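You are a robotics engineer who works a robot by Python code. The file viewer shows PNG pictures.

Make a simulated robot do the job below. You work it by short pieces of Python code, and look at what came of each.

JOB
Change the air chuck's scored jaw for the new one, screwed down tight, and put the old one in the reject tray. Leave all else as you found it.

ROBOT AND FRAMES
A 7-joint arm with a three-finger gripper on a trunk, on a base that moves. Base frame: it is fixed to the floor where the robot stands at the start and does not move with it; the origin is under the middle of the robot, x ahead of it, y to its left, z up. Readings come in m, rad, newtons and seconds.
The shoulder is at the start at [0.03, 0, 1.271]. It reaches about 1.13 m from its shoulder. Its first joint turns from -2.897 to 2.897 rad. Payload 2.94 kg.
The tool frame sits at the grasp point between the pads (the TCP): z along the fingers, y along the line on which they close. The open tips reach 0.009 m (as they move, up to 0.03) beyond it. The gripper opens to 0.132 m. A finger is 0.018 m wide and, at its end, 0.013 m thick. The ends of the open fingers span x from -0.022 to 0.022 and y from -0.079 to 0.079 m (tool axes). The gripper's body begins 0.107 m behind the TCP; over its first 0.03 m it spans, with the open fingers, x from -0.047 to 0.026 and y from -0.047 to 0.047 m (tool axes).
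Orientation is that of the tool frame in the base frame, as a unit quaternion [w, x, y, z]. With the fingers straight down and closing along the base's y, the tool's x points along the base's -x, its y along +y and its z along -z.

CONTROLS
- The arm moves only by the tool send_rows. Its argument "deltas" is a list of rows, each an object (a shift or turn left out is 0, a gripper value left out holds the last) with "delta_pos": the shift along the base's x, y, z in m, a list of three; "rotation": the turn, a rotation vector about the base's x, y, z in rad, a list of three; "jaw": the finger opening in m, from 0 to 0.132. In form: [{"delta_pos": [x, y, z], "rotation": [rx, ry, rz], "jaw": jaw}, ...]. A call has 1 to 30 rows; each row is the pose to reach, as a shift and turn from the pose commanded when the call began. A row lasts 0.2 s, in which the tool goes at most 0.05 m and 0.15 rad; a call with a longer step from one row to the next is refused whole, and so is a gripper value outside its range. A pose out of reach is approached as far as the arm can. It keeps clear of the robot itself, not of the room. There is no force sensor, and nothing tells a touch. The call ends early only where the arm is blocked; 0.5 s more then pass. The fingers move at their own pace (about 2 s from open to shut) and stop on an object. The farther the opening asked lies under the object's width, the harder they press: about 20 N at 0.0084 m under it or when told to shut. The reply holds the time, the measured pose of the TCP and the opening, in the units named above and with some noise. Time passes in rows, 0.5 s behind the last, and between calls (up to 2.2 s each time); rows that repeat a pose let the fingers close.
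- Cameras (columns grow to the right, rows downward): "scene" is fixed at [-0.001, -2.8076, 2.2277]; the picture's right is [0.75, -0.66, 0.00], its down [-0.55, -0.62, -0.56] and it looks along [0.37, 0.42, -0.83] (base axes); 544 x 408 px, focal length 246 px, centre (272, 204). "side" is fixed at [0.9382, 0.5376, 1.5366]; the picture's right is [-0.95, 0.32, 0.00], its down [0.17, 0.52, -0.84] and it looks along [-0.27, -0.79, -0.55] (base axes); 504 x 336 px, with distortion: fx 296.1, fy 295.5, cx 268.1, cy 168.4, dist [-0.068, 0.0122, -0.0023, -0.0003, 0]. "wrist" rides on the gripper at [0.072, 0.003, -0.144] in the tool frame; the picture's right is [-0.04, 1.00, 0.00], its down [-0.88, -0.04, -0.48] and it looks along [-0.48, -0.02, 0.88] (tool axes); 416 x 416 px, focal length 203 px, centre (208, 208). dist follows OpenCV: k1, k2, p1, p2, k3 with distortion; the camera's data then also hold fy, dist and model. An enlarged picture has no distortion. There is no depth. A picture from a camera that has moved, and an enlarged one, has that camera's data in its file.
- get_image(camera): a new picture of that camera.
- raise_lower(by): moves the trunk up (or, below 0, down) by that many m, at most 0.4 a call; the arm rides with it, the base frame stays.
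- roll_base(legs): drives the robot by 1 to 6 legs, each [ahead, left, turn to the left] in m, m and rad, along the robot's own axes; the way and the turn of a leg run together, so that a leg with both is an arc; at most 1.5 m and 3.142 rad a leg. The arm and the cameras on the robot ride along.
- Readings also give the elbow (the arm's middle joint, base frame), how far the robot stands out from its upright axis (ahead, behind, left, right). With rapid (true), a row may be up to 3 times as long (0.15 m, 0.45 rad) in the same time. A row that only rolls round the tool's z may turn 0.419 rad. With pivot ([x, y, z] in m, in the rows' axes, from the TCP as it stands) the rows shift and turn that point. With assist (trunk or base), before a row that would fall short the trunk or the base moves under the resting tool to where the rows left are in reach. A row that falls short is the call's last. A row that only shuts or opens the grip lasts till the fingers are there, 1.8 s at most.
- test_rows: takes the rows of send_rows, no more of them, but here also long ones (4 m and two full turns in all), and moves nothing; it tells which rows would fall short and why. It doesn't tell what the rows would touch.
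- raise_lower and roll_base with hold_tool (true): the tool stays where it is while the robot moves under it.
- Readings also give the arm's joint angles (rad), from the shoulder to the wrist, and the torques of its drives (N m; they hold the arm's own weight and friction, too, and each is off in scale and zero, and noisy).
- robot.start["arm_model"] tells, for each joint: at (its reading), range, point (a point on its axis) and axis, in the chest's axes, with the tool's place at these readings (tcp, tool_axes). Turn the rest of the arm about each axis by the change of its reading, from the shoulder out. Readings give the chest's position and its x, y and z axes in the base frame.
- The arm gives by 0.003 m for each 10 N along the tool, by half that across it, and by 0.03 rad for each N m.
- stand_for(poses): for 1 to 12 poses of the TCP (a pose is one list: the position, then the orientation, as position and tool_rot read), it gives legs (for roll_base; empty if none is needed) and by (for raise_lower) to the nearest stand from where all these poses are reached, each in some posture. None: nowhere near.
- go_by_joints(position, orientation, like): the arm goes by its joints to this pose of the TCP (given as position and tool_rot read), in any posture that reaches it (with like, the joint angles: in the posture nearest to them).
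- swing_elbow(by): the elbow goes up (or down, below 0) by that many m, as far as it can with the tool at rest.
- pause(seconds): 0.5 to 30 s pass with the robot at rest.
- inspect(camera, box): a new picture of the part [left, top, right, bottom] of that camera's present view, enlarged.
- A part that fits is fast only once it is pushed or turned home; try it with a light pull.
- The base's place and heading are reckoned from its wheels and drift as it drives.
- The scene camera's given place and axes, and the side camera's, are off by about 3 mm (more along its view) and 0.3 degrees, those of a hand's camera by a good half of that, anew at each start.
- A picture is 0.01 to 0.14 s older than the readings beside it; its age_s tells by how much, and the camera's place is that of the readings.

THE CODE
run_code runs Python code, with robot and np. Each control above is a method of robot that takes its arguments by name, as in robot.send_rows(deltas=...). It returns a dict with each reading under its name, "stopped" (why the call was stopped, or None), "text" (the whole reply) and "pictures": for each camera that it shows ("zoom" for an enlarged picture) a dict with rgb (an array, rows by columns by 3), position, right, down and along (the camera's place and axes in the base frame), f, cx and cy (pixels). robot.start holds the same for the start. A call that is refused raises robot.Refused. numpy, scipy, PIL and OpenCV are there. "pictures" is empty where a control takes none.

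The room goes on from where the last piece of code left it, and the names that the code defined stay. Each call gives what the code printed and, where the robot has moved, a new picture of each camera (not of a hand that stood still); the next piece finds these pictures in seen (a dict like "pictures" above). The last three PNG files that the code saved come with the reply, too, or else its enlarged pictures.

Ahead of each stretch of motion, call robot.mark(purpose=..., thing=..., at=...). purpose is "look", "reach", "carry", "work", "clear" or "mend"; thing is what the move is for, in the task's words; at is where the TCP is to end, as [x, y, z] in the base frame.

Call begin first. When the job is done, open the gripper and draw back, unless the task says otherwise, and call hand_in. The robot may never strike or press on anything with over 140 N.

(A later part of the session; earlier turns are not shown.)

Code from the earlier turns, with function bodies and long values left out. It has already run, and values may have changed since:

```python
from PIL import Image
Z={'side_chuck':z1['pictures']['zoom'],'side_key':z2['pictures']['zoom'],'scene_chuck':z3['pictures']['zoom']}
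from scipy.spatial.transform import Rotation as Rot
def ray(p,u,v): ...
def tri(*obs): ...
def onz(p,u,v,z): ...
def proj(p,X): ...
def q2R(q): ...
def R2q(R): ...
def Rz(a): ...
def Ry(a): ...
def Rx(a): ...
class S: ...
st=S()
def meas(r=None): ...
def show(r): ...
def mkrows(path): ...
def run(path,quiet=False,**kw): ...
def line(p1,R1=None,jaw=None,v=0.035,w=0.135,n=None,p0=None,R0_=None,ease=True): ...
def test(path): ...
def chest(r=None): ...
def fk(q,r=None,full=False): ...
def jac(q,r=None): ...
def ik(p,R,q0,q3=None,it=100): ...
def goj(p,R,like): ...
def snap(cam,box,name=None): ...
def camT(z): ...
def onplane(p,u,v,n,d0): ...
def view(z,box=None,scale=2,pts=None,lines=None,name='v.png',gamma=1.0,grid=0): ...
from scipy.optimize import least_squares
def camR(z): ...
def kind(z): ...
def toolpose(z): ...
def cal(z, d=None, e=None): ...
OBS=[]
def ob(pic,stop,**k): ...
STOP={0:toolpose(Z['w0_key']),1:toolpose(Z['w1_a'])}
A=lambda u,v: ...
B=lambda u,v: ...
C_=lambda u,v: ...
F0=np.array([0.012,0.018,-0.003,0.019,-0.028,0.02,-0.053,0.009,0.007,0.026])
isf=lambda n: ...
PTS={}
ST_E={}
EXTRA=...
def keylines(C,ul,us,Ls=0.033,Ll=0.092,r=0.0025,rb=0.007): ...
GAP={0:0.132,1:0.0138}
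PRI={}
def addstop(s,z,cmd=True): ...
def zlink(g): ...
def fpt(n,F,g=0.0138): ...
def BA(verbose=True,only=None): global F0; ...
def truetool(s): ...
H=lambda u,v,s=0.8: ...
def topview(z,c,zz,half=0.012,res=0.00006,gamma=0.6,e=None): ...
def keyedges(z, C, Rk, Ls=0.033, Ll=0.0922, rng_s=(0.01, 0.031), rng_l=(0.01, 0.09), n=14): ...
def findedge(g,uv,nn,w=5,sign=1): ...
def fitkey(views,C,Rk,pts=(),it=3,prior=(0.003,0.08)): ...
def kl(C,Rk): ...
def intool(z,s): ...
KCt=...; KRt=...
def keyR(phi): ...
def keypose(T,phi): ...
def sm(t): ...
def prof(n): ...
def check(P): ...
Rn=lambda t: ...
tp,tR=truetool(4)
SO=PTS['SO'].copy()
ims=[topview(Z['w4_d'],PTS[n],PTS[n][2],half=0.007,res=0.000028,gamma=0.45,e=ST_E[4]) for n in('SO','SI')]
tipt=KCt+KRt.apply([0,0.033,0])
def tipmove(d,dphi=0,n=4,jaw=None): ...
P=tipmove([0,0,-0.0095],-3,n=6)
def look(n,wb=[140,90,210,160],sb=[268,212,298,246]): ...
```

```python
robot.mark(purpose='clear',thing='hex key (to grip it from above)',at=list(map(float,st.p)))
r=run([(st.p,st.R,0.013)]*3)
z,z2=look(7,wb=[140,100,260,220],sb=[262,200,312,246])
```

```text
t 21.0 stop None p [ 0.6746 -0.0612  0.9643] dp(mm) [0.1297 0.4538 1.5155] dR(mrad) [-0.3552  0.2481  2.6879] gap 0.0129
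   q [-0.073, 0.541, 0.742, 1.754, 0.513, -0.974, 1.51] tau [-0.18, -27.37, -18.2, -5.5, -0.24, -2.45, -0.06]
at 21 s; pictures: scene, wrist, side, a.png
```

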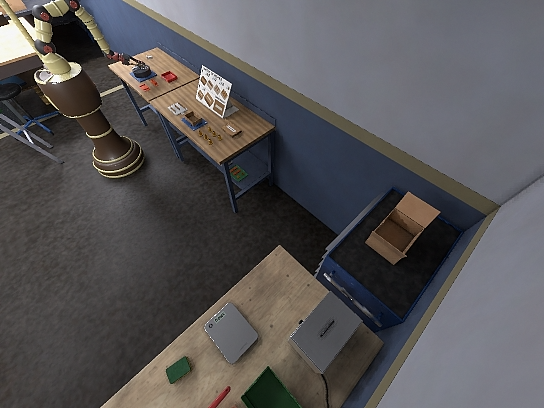

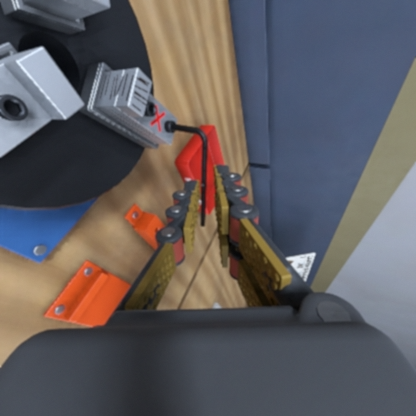

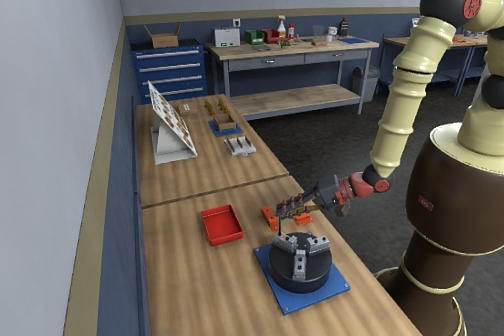

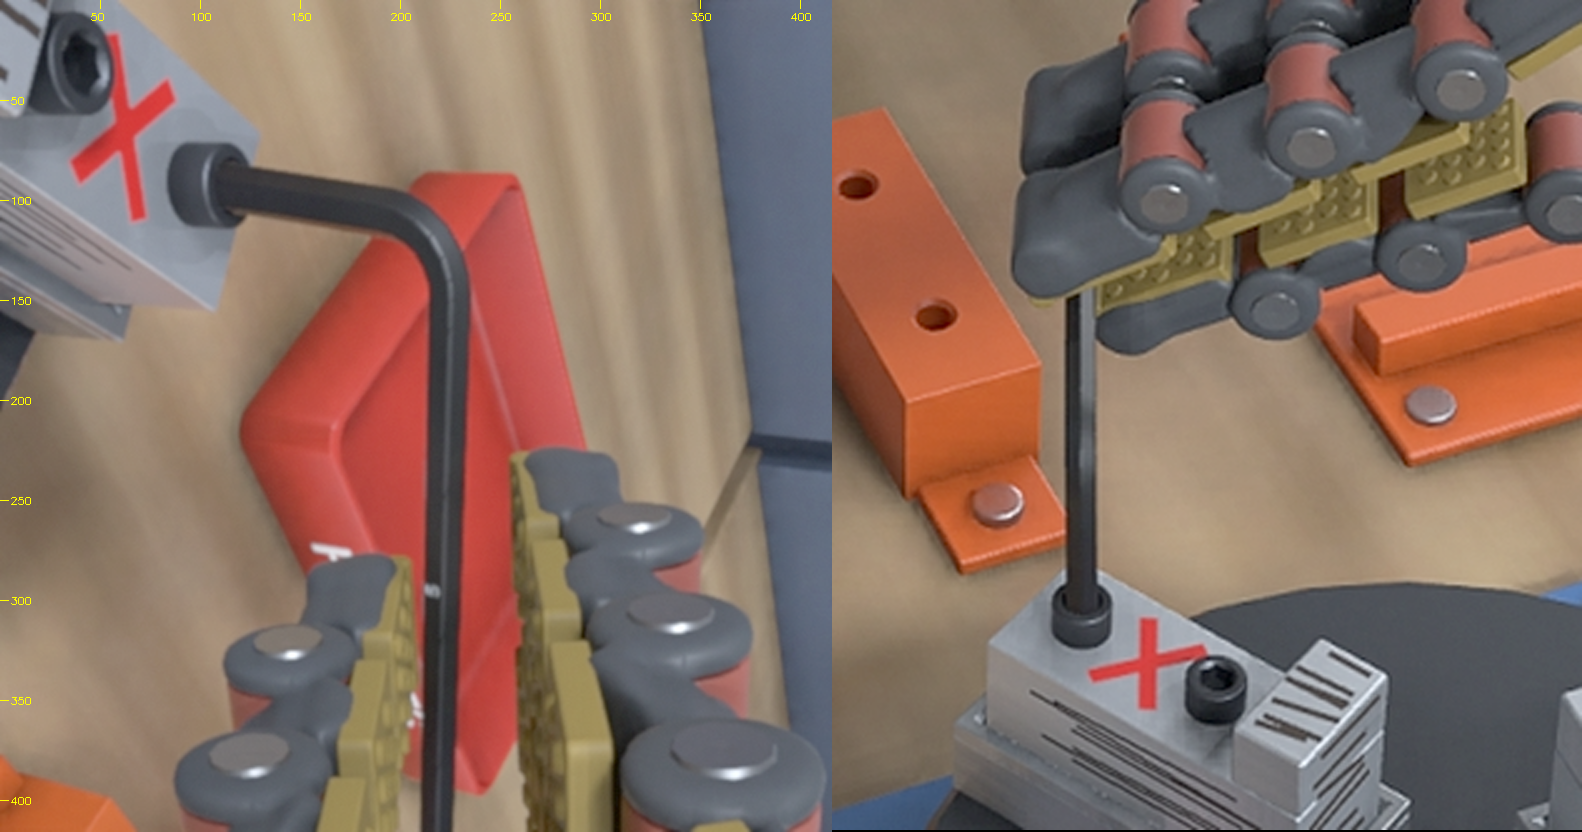

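```python
def reloc(s,z,obs,cmd=True,sobs=()):
    # obs: (picture, name or point, u, v, sigma); finger points by name
    addstop(s,z,cmd)
    def f(e):
        o=[];tp=STOP[s][0]+e[:3];tR=Rot.from_rotvec(e[3:])*STOP[s][1]
        for zz,n,u,v,sg in obs:
            X=(tp+tR.apply(fpt(n,F0,GAP[s])) if isf(n) else PTS[n]) if isinstance(n,str) else n
            o+=list((proj(cal(zz,e=e if kind(zz)=='wrist' else None),X)-[u,v])/sg)
        for m,sg in PRI[s]:o+=list((e-m)/sg)
        return np.array(o)
    sol=least_squares(f,np.zeros(6),x_scale=0.001);ST_E[s]=sol.x
    tp,tR=truetool(s);print('stop',s,'tool',tp,'off cmd',(tp-st.p)*1000,(tR*st.R.inv()).as_rotvec()*1000,'res',np.abs(sol.fun[:2*len(obs)]).max() if obs else 0)
    return tp,tR
Wp=lambda u,v,s=1.0:(u/2,v/2,s);Sp=lambda u,v,s=1.0:(100+(u-832)/2.5,v/2.5,s)
tp,tR=reloc(7,z,[(z,'SI',*Wp(82,67)),(z,'jc',*Wp(261,134)),(z,'jc2',*Wp(215,310)),(z,'r3',*Wp(122,341)),(z2,'Fp1',*Sp(1163,202)),(z2,'Fp2',*Sp(1310,147)),(z2,'Fp3',*Sp(1460,88)),(z2,'Tp1',*Sp(1273,311)),(z2,'Tp2',*Sp(1419,261))])
w=cal(z,e=ST_E[7]);s=cal(z2)
Rk0=keyR(-114);Rk0=Rot.from_rotvec(Rk0.as_matrix()[:,2]*np.radians(4.5))*Rk0
T=SO+[0,0,-0.0038];C0=T-Rk0.apply([0,0.033,0]);print(Rk0.as_matrix())
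C,Rk=fitkey([(w,dict(rng_l=(0.01,0.045),rng_s=(0.01,0.024))),(s,dict(rng_l=(0.01,0.025),rng_s=(0.01,0.02)))],C0,Rk0,prior=(0.001,0.08))
print(C,Rk.as_matrix(),'tip-SO',(C+Rk.apply([0,0.033,0])-SO)*1000)
for t in(0.043,0.052,0.061):print(tR.inv().apply(C+Rk.apply([t,0,0])-tp)*1000)
view(w,scale=2.3,lines=kl(C,Rk),name='a.png',gamma=0.7);view(s,box=[120,60,330,300],scale=4,lines=kl(C,Rk),name='b.png',gamma=0.7)
```

```text
stop 7 tool [ 0.6749 -0.0615  0.9639] off cmd [0.4734 0.1904 1.0688] [ 0.9872 -0.0087  1.3744] res 1.4232793573773392
[[-0.4055  0.0319  0.9135]
 [-0.9107  0.0717 -0.4067]
 [-0.0785 -0.9969 -0.    ]]
edges 111 rms 0.6764671852040689 sd [ 0.1545  0.1031  0.1299  4.8783 10.4672  7.109 ]
[ 0.712  -0.0233  0.9538] [[-0.3421  0.0347  0.939 ]
 [-0.9334  0.1027 -0.3439]
 [-0.1084 -0.9941 -0.0028]] tip-SO [ 0.4742  0.0785 -2.6393]
[ 7.1143 -2.3873 25.7685]
[-1.8139 -3.0187 26.7114]
[-10.742   -3.65    27.6543]
at 21 s; pictures: a.png, b.png
```

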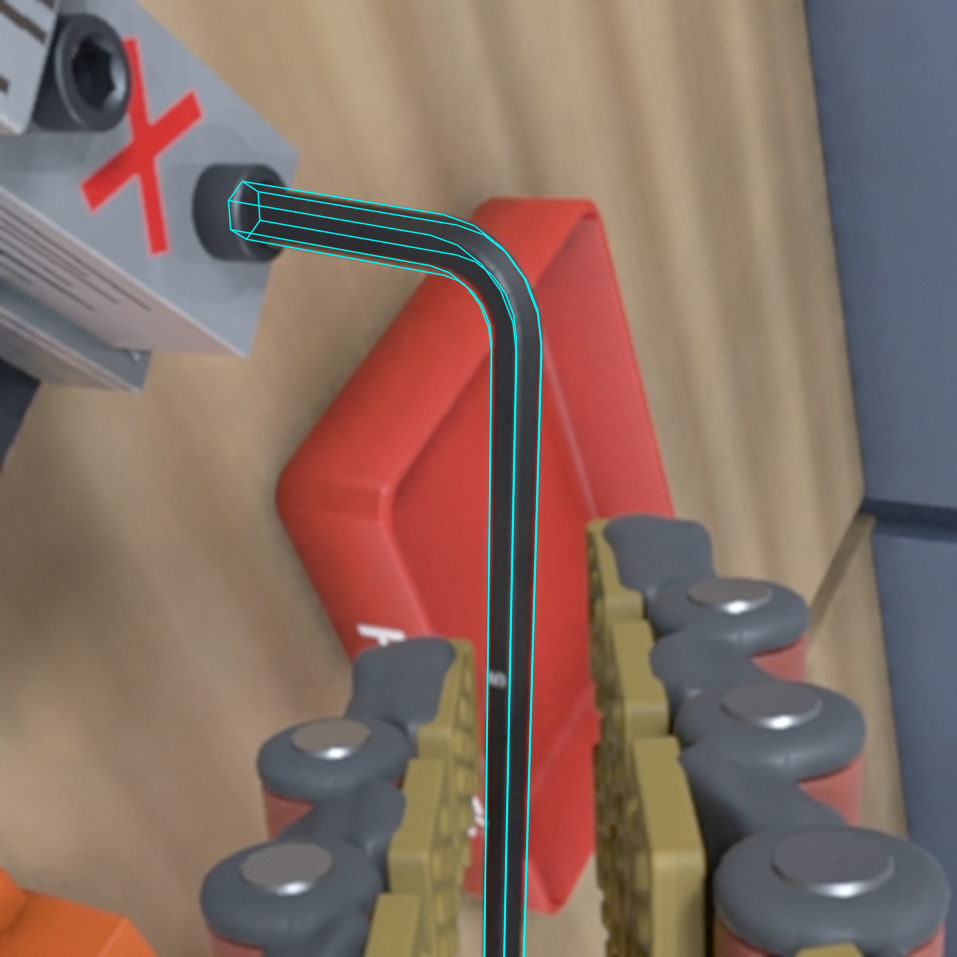

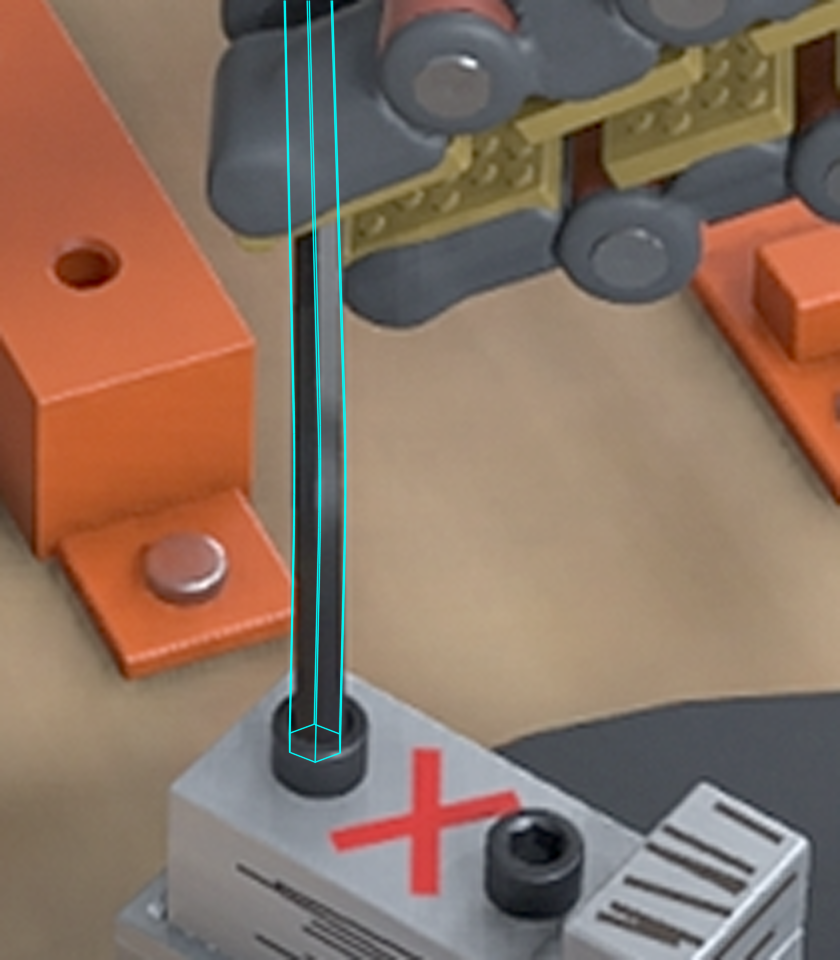

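```python
zt=st.R.as_matrix()[:,2]
r=run(line(st.p+0.006*zt,jaw=0.021,n=4))
z,z2=look(8,wb=[140,100,260,220],sb=[262,200,312,246])
```

```text
t 22.0 stop None p [ 0.6797 -0.0636  0.9617] dp(mm) [0.4331 0.1559 1.8436] dR(mrad) [-0.3552  0.2481  2.6879] gap 0.021
   q [-0.066, 0.552, 0.738, 1.74, 0.508, -0.969, 1.506] tau [0.14, -26.84, -18.54, -6.15, -0.27, -2.3, -0.16]
at 22 s; pictures: scene, wrist, side, a.png
```

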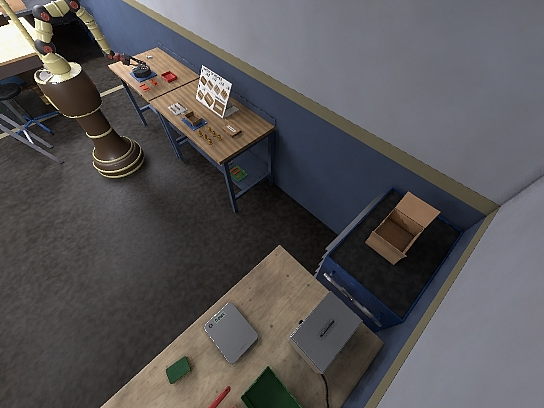

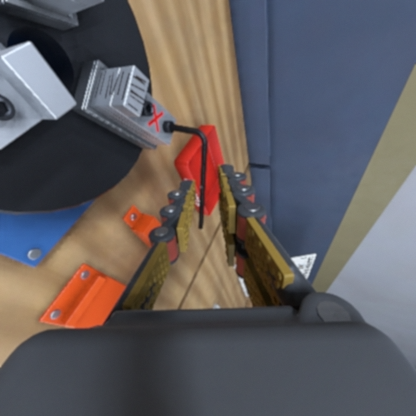

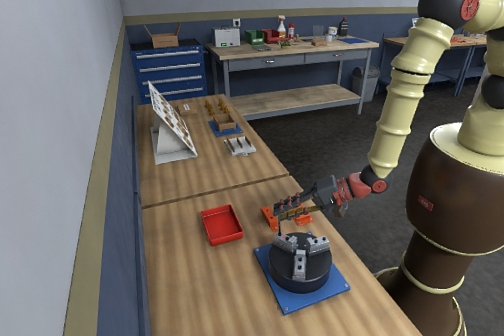

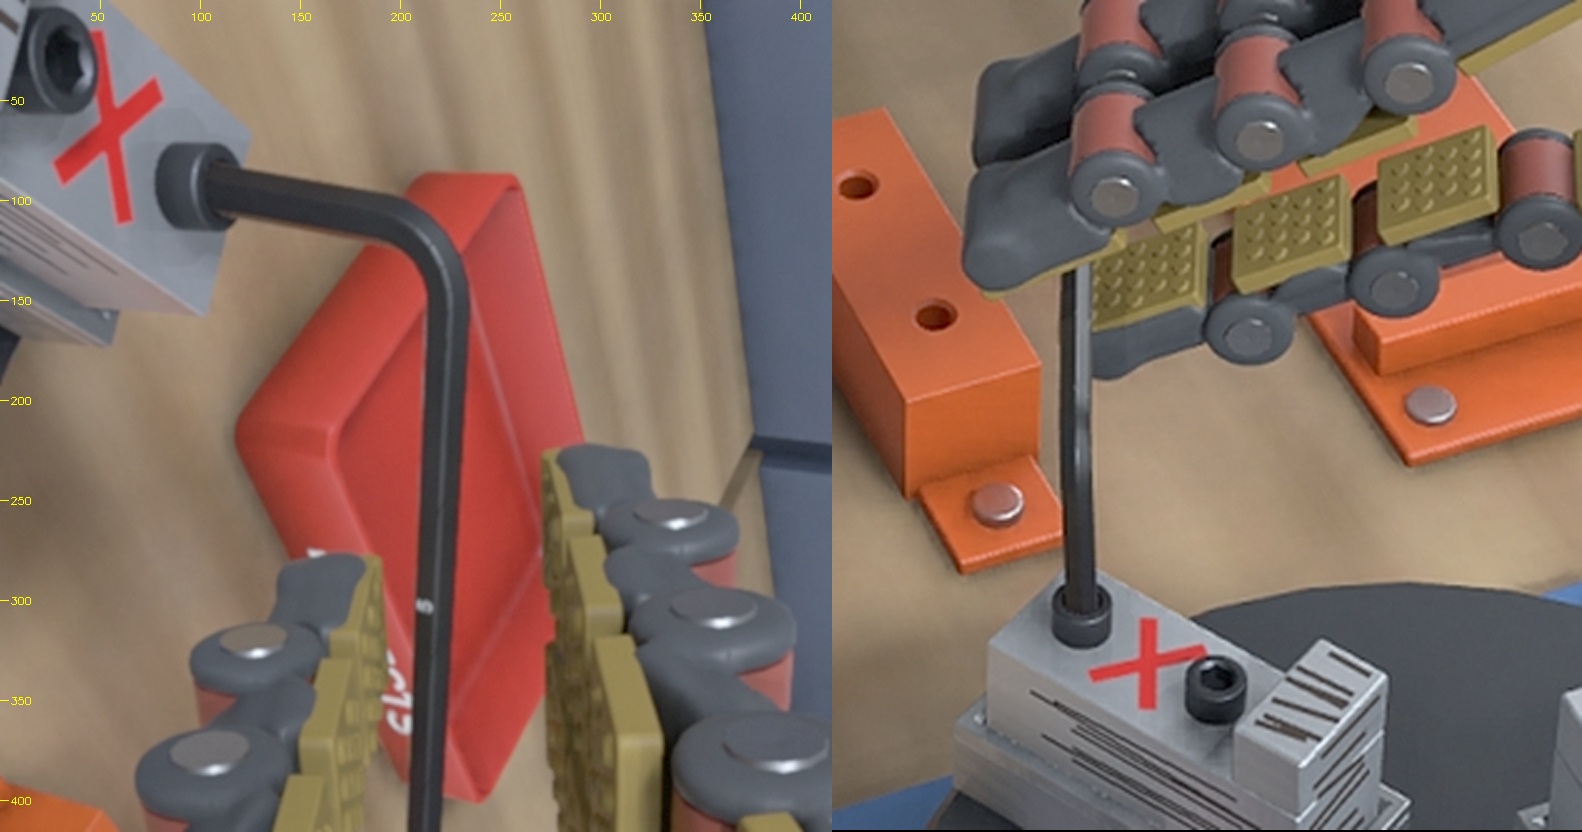

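```python
def keyinfo(C,Rk,S_):
    M=Rk.as_matrix();print('corner',C,'phi',np.degrees(np.arctan2(M[1,0],M[0,0])).round(1),'droop',np.degrees(np.arcsin(-M[2,0])).round(1),'roll',np.degrees(np.arcsin(M[2,2])).round(1),'tip-S',((C+Rk.apply([0,0.033,0])-S_)*1000).round(2))
tp,tR=reloc(8,z,[(z,'SI',*Wp(64,60)),(z,'jc',*Wp(252,133)),(z,'jc2',*Wp(205,316)),(z,'r3',*Wp(110,347)),(z2,'Fp1',*Sp(1115,196)),(z2,'Fp2',*Sp(1261,141)),(z2,'Fp3',*Sp(1409,82)),(z2,'Tp1',*Sp(1248,336)),(z2,'Tp2',*Sp(1393,287))])
w=cal(z,e=ST_E[8]);s=cal(z2)
C,Rk=fitkey([(w,dict(rng_l=(0.01,0.06),rng_s=(0.01,0.024))),(s,dict(rng_l=(0.01,0.025),rng_s=(0.01,0.02)))],C,Rk,prior=(0.002,0.08),it=4)
keyinfo(C,Rk,SO)
for t in(0.043,0.052,0.061):print(tR.inv().apply(C+Rk.apply([t,0,0])-tp)*1000)
r=robot.pause(seconds=3);st.last=r;show(r)
z,z2=look(9,wb=[140,100,260,220],sb=[262,200,312,246])
w=dict(w,rgb=z['rgb']);s=cal(z2)
C,Rk=fitkey([(w,dict(rng_l=(0.01,0.06),rng_s=(0.01,0.024))),(s,dict(rng_l=(0.01,0.025),rng_s=(0.01,0.02)))],C,Rk,prior=(0.002,0.08),it=4)
keyinfo(C,Rk,SO)
for t in(0.043,0.052,0.061):print(tR.inv().apply(C+Rk.apply([t,0,0])-tp)*1000)
```

```text
stop 8 tool [ 0.6797 -0.0642  0.9611] off cmd [ 0.4385 -0.4242  1.2183] [0.0291 0.9691 1.7914] res 0.8873855089380243
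edges 103 rms 0.7252861647487939 sd [ 0.1483  0.0896  0.1266  3.9656 10.0463  6.9354]
corner [ 0.7124 -0.0245  0.9538] phi -109.9 droop 8.0 roll -1.4 tip-S [ 0.52  0.13 -2.57]
[ 6.9985 -3.3321 21.19  ]
[-1.8908 -4.1991 22.2988]
[-10.7801  -5.066   23.4076]
t 25.0 stop None p [ 0.6797 -0.0639  0.9617] dp(mm) [ 0.4331 -0.1441  1.8436] dR(mrad) [-0.3552  0.2481  2.6879] gap 0.021
   q [-0.066, 0.552, 0.738, 1.74, 0.508, -0.969, 1.506] tau [-0.45, -27.32, -18.29, -5.85, -0.23, -2.37, -0.04]
edges 103 rms 0.7607821868643945 sd [ 0.1513  0.0929  0.124   4.0242 10.6903  7.1798]
corner [ 0.7125 -0.0244  0.9536] phi -110.0 droop 8.4 roll -1.8 tip-S [ 0.42  0.48 -2.68]
[ 7.0912 -3.7841 21.3401]
[-1.7894 -4.7201 22.462 ]
[-10.67    -5.6561  23.5839]
at 25 s; pictures: scene, wrist, side, a.png
```

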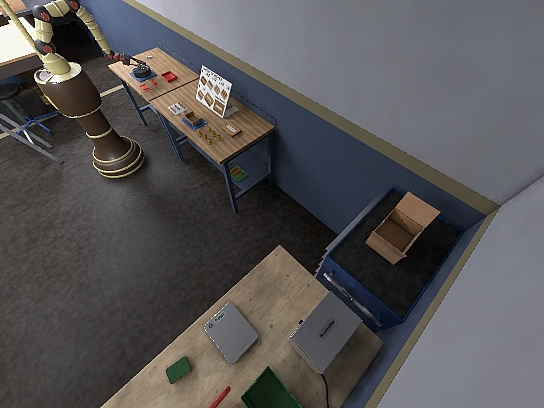

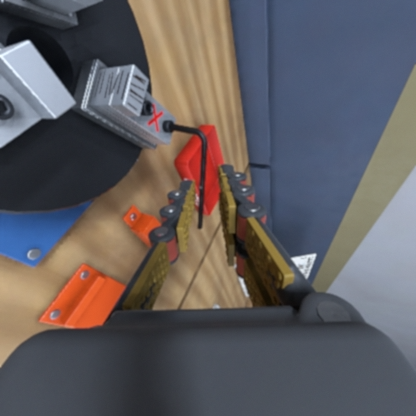

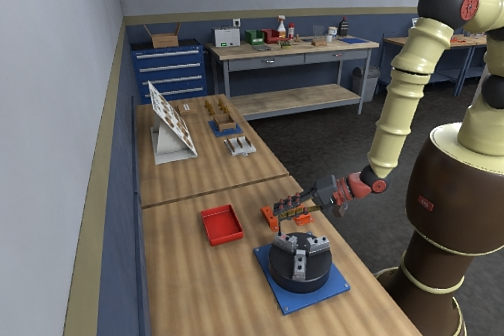

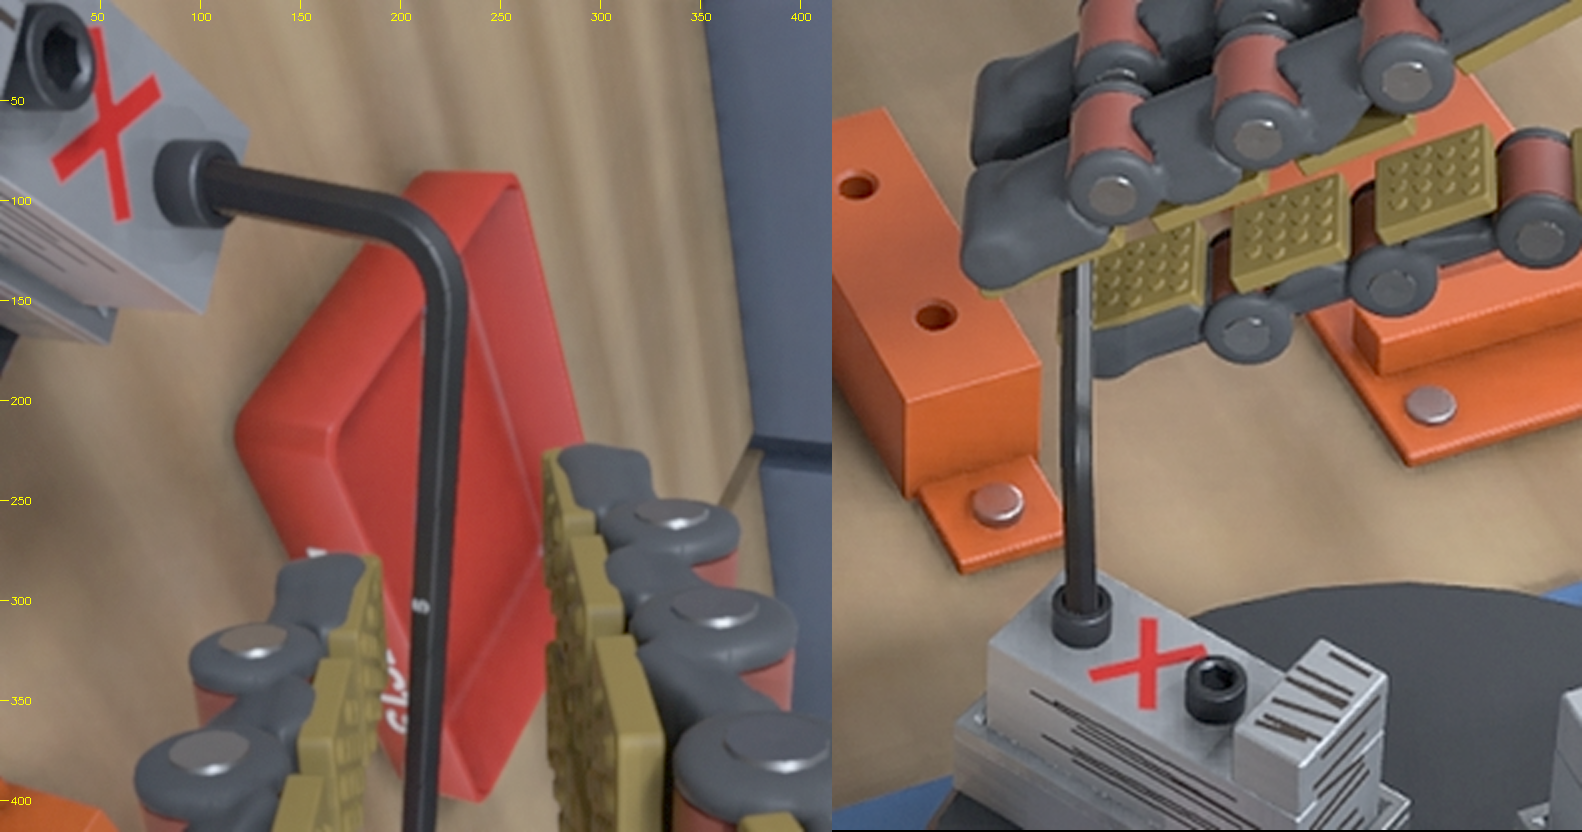

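```python
KCv=np.array([0.050,0,0.017]);KRv=Rot.from_matrix(np.array([[-1,0,0],[0,0,1],[0,1,0.]]).T)
M=Rk.as_matrix();l=M[:,0];n_=np.cross(l,[0,0,-1]);n_/=np.linalg.norm(n_);s_=np.cross(n_,l)
Rk_=Rot.from_matrix(np.array([l,s_,n_]).T)
Rg=Rk_*KRv.inv();pg=C-Rg.apply(KCv)
qa=np.array(st.last['joint angles'])
qa2,_=ik(st.p,st.R,qa,qa[2]);qb,e=ik(pg,Rg,[0.1,0.5,qa[2],1.3,-0.2,0.7,1.9],qa[2]);print(qa,qa2,qb,e)
def swing(qa,qb,pa,pb,ptool,n,jaw=None):
    # wrist joints run evenly, the rest keep the point ptool on the line pa -> pb
    P=[];q=qa.copy()
    for t in prof(n):
        q[4:]=qa[4:]+(qb[4:]-qa[4:])*t;tgt=pa+(pb-pa)*t
        for _ in range(20):
            p,R,pts,axs=fk(q,None,True);X=p+R.apply(ptool);J=np.cross(axs,X-pts).T[:,[0,1,3]]
            q[[0,1,3]]+=np.linalg.solve(J,tgt-X)
        p,R=fk(q);P.append((p,R,jaw))
    return P
pt=np.array([0,0,0.017])
P=swing(qa2,qb,st.p+st.R.apply(pt),pg+Rg.apply(pt),pt,14,jaw=0.024)
check(P);print(P[-1][0]-pg,(P[-1][1]*Rg.inv()).magnitude())
for p,R,_ in P:print([ (R.inv().apply(C+Rk.apply([t,0,0])-p)*1000).round(1) for t in(0.028,0.05,0.072)])
r=test(P)
R2=Rz(100)*Rg;r=test(P+[(pg,Rz(a)*Rg,None) for a in(90,180,270)])
```

```text
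[-0.066  0.552  0.738  1.74   0.508 -0.969  1.506] [-0.0621  0.5631  0.738   1.7279  0.5064 -0.9623  1.5066] [0.1736 0.5552 0.738  1.0888 0.2192 0.7441 1.5866] 2.4325858624022255e-09
rows 14 max step [0.0017 0.0935]
[-0.  0.  0.] 8.058739495216187e-09
[array([21.7, -0.9, 19.4]), array([-0.1, -2.9, 22.1]), array([-21.8,  -4.9,  24.8])]
[array([21.6, -1. , 19.4]), array([-0.2, -2.4, 21.9]), array([-22. ,  -3.8,  24.4])]
[array([21.6, -1. , 19.4]), array([-0.3, -1.8, 21.6]), array([-22.2,  -2.5,  23.9])]
[array([21.6, -1.1, 19.4]), array([-0.4, -1.2, 21.3]), array([-22.3,  -1.4,  23.2])]
[array([21.6, -1.1, 19.4]), array([-0.4, -0.8, 20.9]), array([-22.3,  -0.4,  22.5])]
[array([21.6, -1. , 19.3]), array([-0.4, -0.4, 20.5]), array([-22.4,   0.3,  21.6])]
[array([21.6, -0.9, 19.2]), array([-0.4, -0. , 20. ]), array([-22.4,   0.8,  20.8])]
[array([21.6, -0.8, 19. ]), array([-0.3,  0.2, 19.5]), array([-22.3,   1.2,  20. ])]
[array([21.7, -0.7, 18.8]), array([-0.3,  0.3, 19. ]), array([-22.3,   1.3,  19.2])]
[array([21.7, -0.5, 18.5]), array([-0.2,  0.4, 18.5]), array([-22.2,   1.2,  18.5])]
[array([21.8, -0.3, 18.1]), array([-0.2,  0.3, 18. ]), array([-22.2,   1. ,  17.8])]
[array([21.9, -0.1, 17.6]), array([-0.1,  0.2, 17.5]), array([-22.1,   0.6,  17.4])]
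[array([22. , -0. , 17.2]), array([-0. ,  0.1, 17.2]), array([-22. ,   0.2,  17.1])]
[array([22., -0., 17.]), array([ 0., -0., 17.]), array([-22.,   0.,  17.])]
every row is in reach
every row is in reach
at 25 s; pictures: scene, wrist, side
```

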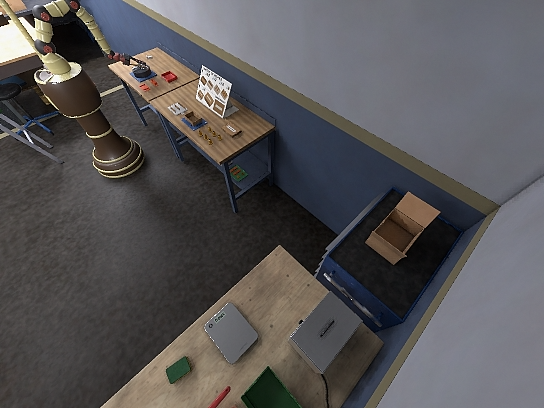

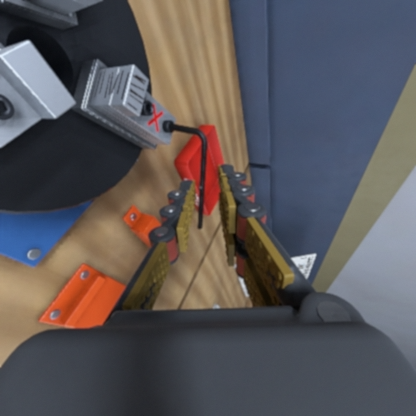

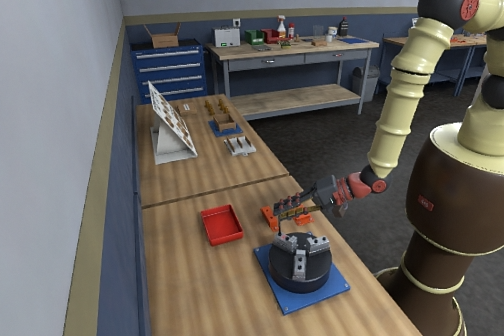

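```python
robot.mark(purpose='reach',thing='hex key (from above)',at=list(map(float,pg)))
P=swing(qa2,qb,st.p+st.R.apply(pt),pg+Rg.apply(pt),pt,16,jaw=0.028)
P=[(p,R,0.028 if i<13 else 0.016) for i,(p,R,_) in enumerate(P)]
r=run(P)
z,z2=look(10,wb=[150,95,270,215],sb=[255,196,305,246])
```

```text
t 29.3 stop None p [ 0.6947 -0.0746  0.9621] dp(mm) [ 0.046  -1.3574 -0.9968] dR(mrad) [ 1.4549  1.5422 -3.5809] gap 0.0156
   q [0.171, 0.627, 0.452, 1.335, 0.225, 0.709, 1.585] tau [-0.69, -32.56, -22.91, -11.43, 0.04, -0.23, -0.03]
at 29 s; pictures: scene, wrist, side, a.png
```

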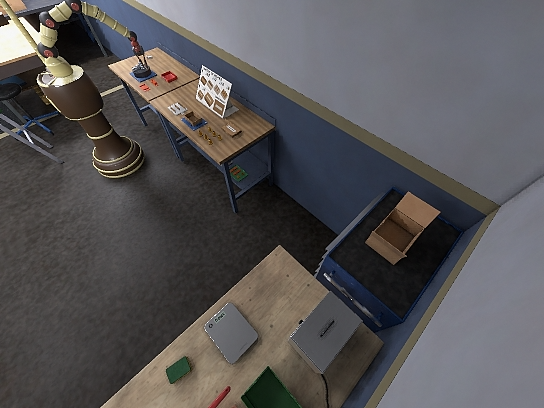

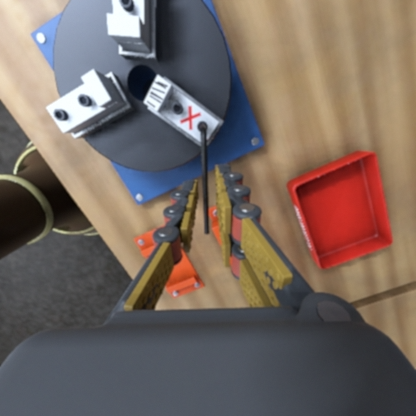

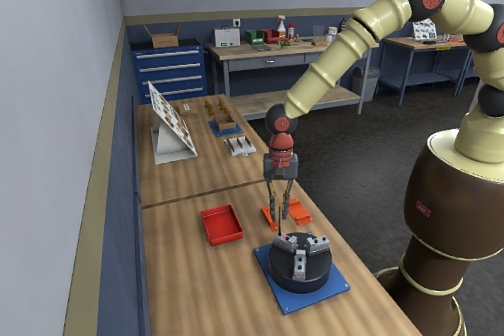

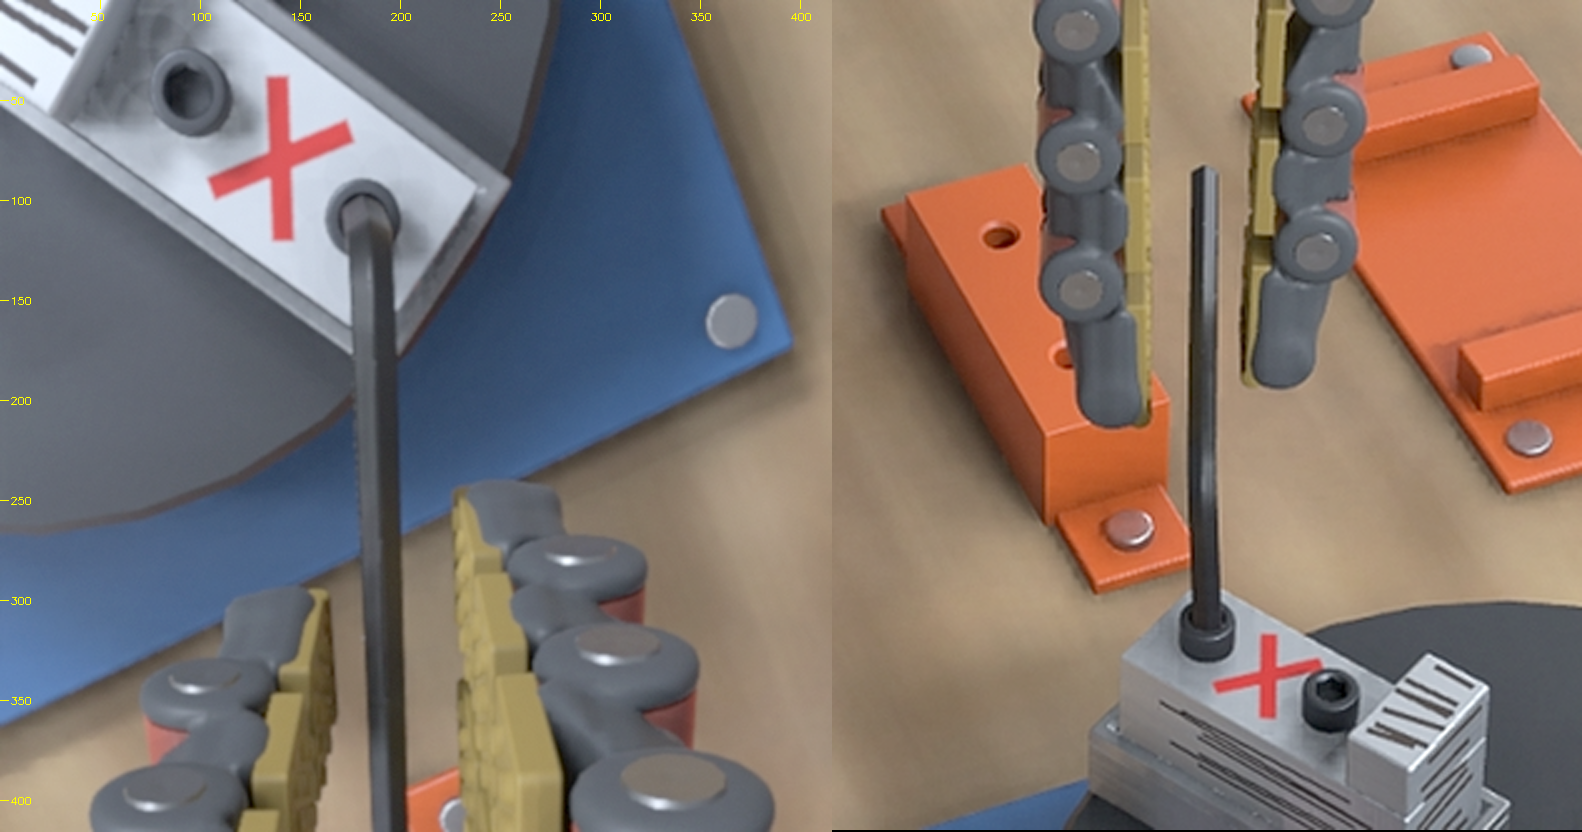

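```python
addstop(10,z)
Z['w10b']=snap('wrist',[130,60,230,160]);Z['w10c']=snap('wrist',[120,180,220,305])
ob('w10',10,SI=Wp(191,91),SO=Wp(363,217),jc=Wp(478,187),r2=Wp(512,184),pr2=Wp(731,321),t2=Wp(110,2,2),t3=Wp(49,112,1.2),Fp1=Wp(576,549),Fp2=Wp(617,645),Fp3=Wp(673,779),Tp1=Wp(201,676),Tp2=Wp(163,791))
ob('s10',10,Fp1=Sp(1080,289),Fp2=Sp(1078,161),Fp3=Sp(1075,30),Tp1=Sp(1316,251),Tp2=Sp(1324,124),SI=Sp(1331,689),br2=Sp(1130,529),rivD=Sp(1528,437),h1=Sp(1000,235))
ob('s4',4,pr2=H(12,623,1.5))
OBS[:]=[o for o in OBS if not(o[0]=='w10' and o[4]=='t2')]
BA(only=['SO','SI','jc','jc2','t1','t2','t3','t4','r1','r2','r3','r4','h1','h2','cornA','pr2'])
SO=PTS['SO'].copy();SI=PTS['SI'].copy()
tp,tR=truetool(10);print((tp-st.p)*1000,(tR*st.R.inv()).as_rotvec()*1000)
w=cal(z,e=ST_E[10]);s=cal(z2)
C,Rk=fitkey([(w,dict(rng_l=(0.018,0.06),rng_s=None)),(s,dict(rng_l=(0.01,0.088),rng_s=(0.01,0.02)))],C,Rk,prior=(0.002,0.08),it=4,pts=[(s,[0.0922,0,0],np.array(Sp(1205,176)[:2]),1.0)])
keyinfo(C,Rk,SO);print(tR.inv().apply(C-tp)*1000,np.degrees((tR.inv()*Rk*KRv.inv()).as_rotvec()))
view(Z['w10b'],scale=2.5,name='a.png',gamma=0.8,grid=25)
```

```text
cost 110.92333275720434 n 201
side [-1.3139 -1.0428  4.1315 -0.3055  6.1907  3.0078]
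scene [ 0.0155  0.7076 -1.135  -1.6832 -2.1538 -2.8355]
wrist [ 0.3309 -0.1584 -1.7642  0.2876  0.6177 -2.4617]
7 [ 0.8737 -0.8641  0.2024 -0.6519  1.2873  0.6756]
8 [-0.3465 -0.2927  0.3901  0.1854 -0.6415  0.4117]
10 [ 0.7775 -1.6638  0.6233 -0.8091  0.365   0.9486]
F [ 10.2022  19.4276  -2.419   20.0605 -28.2796  20.7352 -54.2209   8.6243   7.274   26.8106]
SI [0.6983 0.002  0.924 ] [0.4 0.3 0.5]
SO [ 0.7123 -0.0197  0.924 ] [0.4 0.3 0.5]
cornA [ 0.5464 -0.2636  0.8234] [0.4 0.3 0.7]
h1 [ 0.6858 -0.2087  0.8464] [0.5 0.3 0.5]
h2 [ 0.6837 -0.1688  0.8465] [0.4 0.3 0.5]
jc [ 0.7273 -0.0215  0.9183] [0.4 0.3 0.5]
jc2 [ 0.7075 -0.0343  0.9183] [0.5 0.3 0.5]
pr2 [ 0.768  -0.0592  0.8343] [0.6 0.5 1.1]
r1 [0.6968 0.0335 0.9008] [0.5 0.4 0.6]
r2 [ 0.7327 -0.0226  0.9009] [0.5 0.4 0.6]
r3 [ 0.7067 -0.0395  0.9008] [0.6 0.5 0.7]
r4 [0.6705 0.0161 0.901 ] [0.5 0.4 0.6]
t1 [0.6953 0.0282 0.9299] [0.5 0.4 0.5]
t2 [0.7021 0.0178 0.93  ] [0.5 0.4 0.5]
t3 [0.682  0.0053 0.9302] [0.4 0.3 0.5]
t4 [0.6753 0.0155 0.9306] [0.5 0.4 0.6]
big ('s1', 1, 264.57142857142856, 190.14285714285714, 'Fmtip', 0.8) [-2.5741 -1.4064]
big ('w3_a', 3, 146.8, 360.8, 'Tp2', 0.8) [-1.8349 -0.1187]
big ('w3_a', 3, 333.6, 360.4, 'Fp3', 0.8) [ 1.7616 -0.2889]
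big ('s4b', 4, 282.5, 122.0, 'Tp3', 0.8) [-0.13    1.9504]
big ('w10', 10, 100.5, 338.0, 'Tp1', 1.0) [ 2.8593 -0.3899]
[-0.4139 -1.0062 -0.9512] [ 1.5443  1.4761 -3.0463]
edges 82 rms 0.41708926456263323 sd [ 0.846   2.227   2.2588 27.9912 16.7315  2.0001]
corner [ 0.7114 -0.0265  0.9523] phi -111.4 droop 8.0 roll -3.0 tip-S [-0.84 -1.93 -4.36]
[48.741  -0.3701 17.2287] [ 2.7324 -0.4876  1.135 ]
at 29 s; pictures: a.png
```

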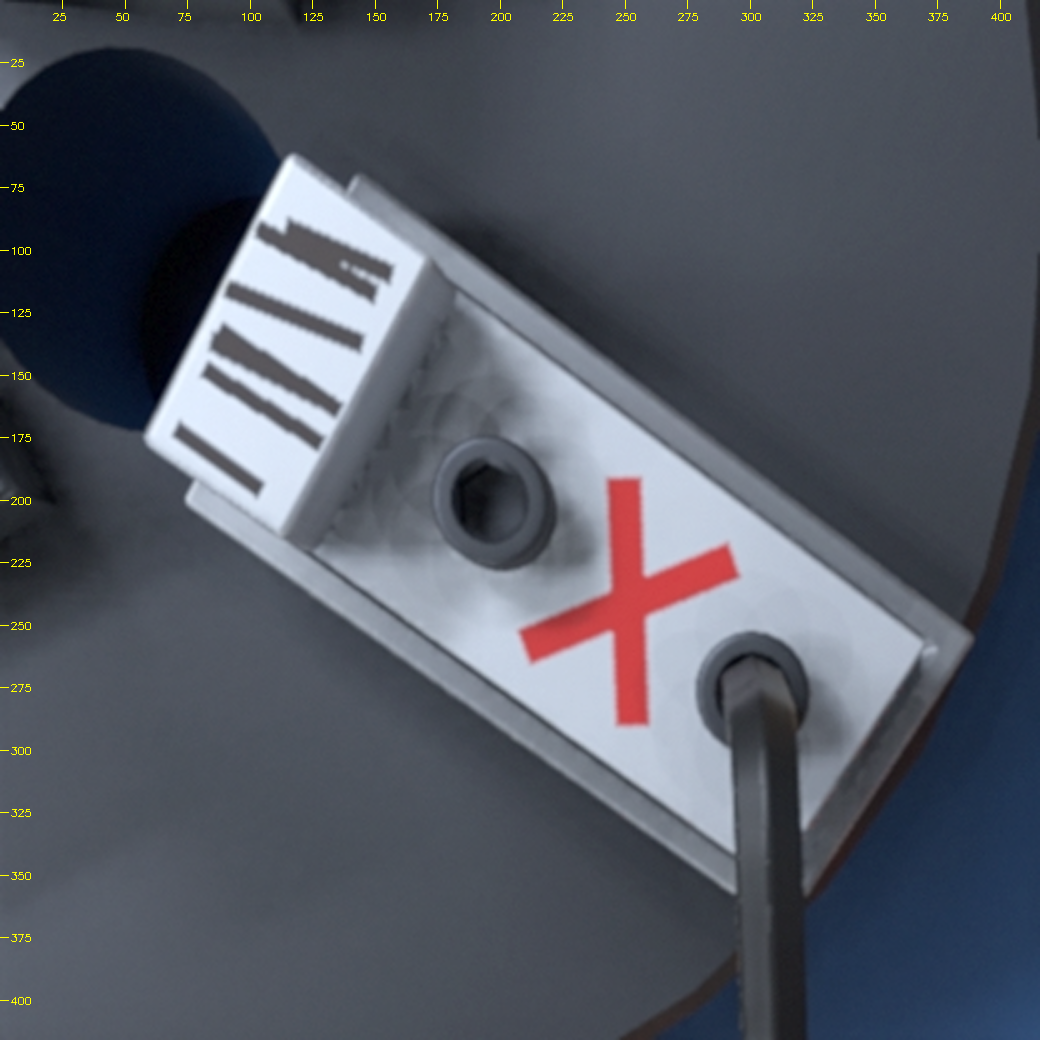

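```python
Tt=SO+[0,0,-0.003]
tt=tR.inv().apply(Tt-tp);print('tip in tool',tt*1000)
p=st.p+st.R.apply([0,tt[1],0])
robot.mark(purpose='work',thing="hex key in the scored jaw's outer screw",at=list(map(float,p)))
r=run([(p,st.R,0.0)]*5)
tipt=np.array([tt[0],0,tt[2]])
# level about the tip
T0=st.p+st.R.apply(tipt);Ra=st.R;Rb=keyR(-110)*KRv.inv();rv=(Rb*Ra.inv()).as_rotvec()
P=[]
for t in prof(5):
    R=Rot.from_rotvec(rv*t)*Ra;P.append((T0+[0,0,-0.0005*t]-R.apply(tipt),R,None))
r=run(P)
z,z2=look(11,wb=[160,90,250,180],sb=[255,196,305,246])
```

```text
tip in tool [50.7571 -1.827  49.1547]
t 30.4 stop None p [ 0.6929 -0.0724  0.9609] dp(mm) [-0.0376  0.2163 -2.1968] dR(mrad) [1.789  4.0308 1.0365] gap 0.0047
   q [0.169, 0.623, 0.454, 1.34, 0.225, 0.709, 1.583] tau [-0.45, -32.34, -23.41, -11.77, 0.06, -0.12, -0.08]
t 31.9 stop None p [ 0.6968 -0.066   0.9704] dp(mm) [ 1.5431  0.383  -0.1591] dR(mrad) [-3.2762 -2.294   0.8682] gap 0.0047
   q [0.099, 0.632, 0.429, 1.325, -0.005, 0.747, 1.824] tau [-1.27, -33.26, -22.73, -10.85, 0.22, 0.0, -0.2]
at 32 s; pictures: scene, wrist, side, a.png
```

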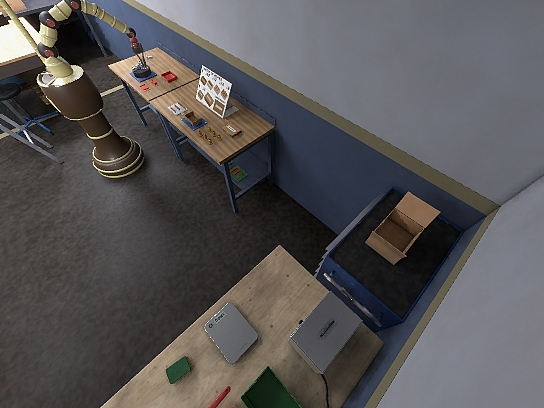

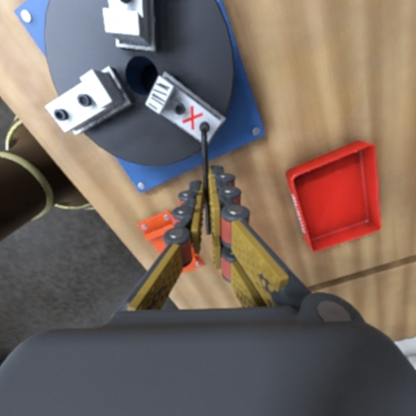

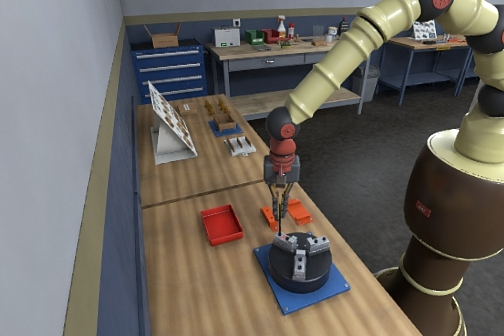

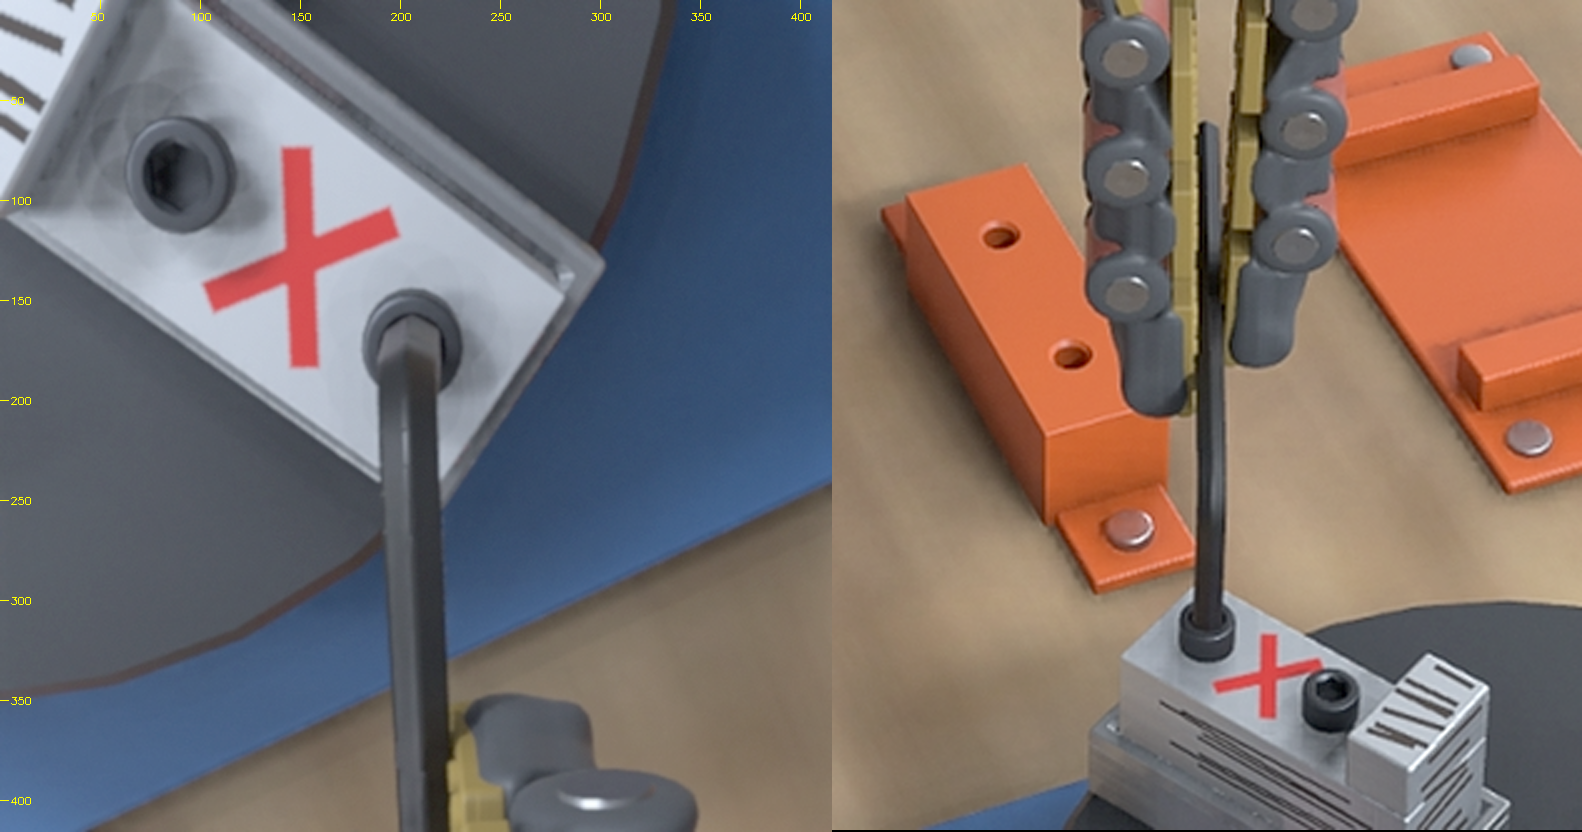

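```python
tp,tR=reloc(11,z,[(z,'SI',*Wp(180,173)),(z,'SO',*Wp(412,341)),(z,'jc',*Wp(565,292)),(z,'r2',*Wp(606,264)),(z2,'Fp1',*Sp(1128,295)),(z2,'Fp2',*Sp(1126,178)),(z2,'Fp3',*Sp(1125,56)),(z2,'Tp1',*Sp(1294,246)),(z2,'Tp2',*Sp(1303,130))])
print('SO in tool',tR.inv().apply(SO-tp)*1000)
w=cal(z,e=ST_E[11]);s=cal(z2)
Rk=keyR(-110);C=SO+[0,0,0.030]
C,Rk=fitkey([(w,dict(rng_l=(0.012,0.03),rng_s=None)),(s,dict(rng_l=(0.01,0.028),rng_s=(0.01,0.02)))],C,Rk,prior=(0.001,0.04),it=4,pts=[(s,[0.0922,0,0],np.array(Sp(1208,131)[:2]),1.0),(w,[0,0.030,0],np.array(Wp(412,341)[:2]),1.0)])
keyinfo(C,Rk,SO);print(tR.inv().apply(C-tp)*1000,np.degrees((tR.inv()*Rk*KRv.inv()).as_rotvec()))
def force(r,r0):
    # outside wrench from the change in the drives' torques (rough)
    q=np.array(r['joint angles']);d=np.array(r['joint torques'])-np.array(r0['joint torques'])
    return np.linalg.lstsq(jac(q,r).T,d,rcond=None)[0]
```

```text
stop 11 tool [ 0.6949 -0.067   0.9705] off cmd [-0.3215 -0.6033 -0.0769] [-2.7562 -1.3404 -0.0636] res 1.5124352953959033
SO in tool [50.49    0.0416 46.364 ]
edges 82 rms 0.3296594035638925 sd [ 0.1759  0.4313  0.9378 15.2448  7.2139  4.0908]
corner [ 0.7124 -0.019   0.9543] phi -110.2 droop -0.9 roll 0.2 tip-S [ 0.01  0.21 -2.7 ]
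[51.1243 -0.0843 16.0699] [-0.1078 -0.7475  0.1655]
at 32 s; pictures: none, as the robot has not moved
```

```python
tipt=np.array([0.0506,0,0.049])
r_free=st.last
def turn(dphi,dz=0,n=None,w=0.135,jaw=None):
    n=n or max(2,int(np.ceil(abs(np.radians(dphi))/w))+(2 if abs(dphi)>20 else 0))
    return tipmove([0,0,dz],dphi,n=n,jaw=jaw)
def phi_now(R=None):
    v=(R or st.R).apply([-1,0,0]);return np.degrees(np.arctan2(v[1],v[0]))
def rep(r):
    p,R=meas(r);print('phi cmd %.1f meas %.1f'%(phi_now(),phi_now(R)),'defl tool mm',(st.R.inv().apply(p-st.p)*1000).round(1),'rot',(st.R.inv().apply((R*st.R.inv()).as_rotvec())*1000).round(0),'gap',r['finger_gap'],'tau',r['joint torques'])
robot.mark(purpose='work',thing="scored jaw's outer screw (loosen)",at=list(map(float,turn(10)[-1][0])))
r=run(tipmove([0,0,-0.001],0,n=1)+[(p+[0,0,-0.001],R,j) for p,R,j in turn(10,n=5)],quiet=True);rep(r)
z,z2=look(12,wb=[160,90,250,180],sb=[255,196,305,246])
```

```text
phi cmd -100.0 meas -100.0 defl tool mm [0.1 0.8 0.2] rot [-0. -3. -0.] gap 0.0047 tau [-1.58, -33.53, -23.46, -11.86, 0.07, -0.47, -0.1]
at 33 s; pictures: scene, wrist, side, a.png
```

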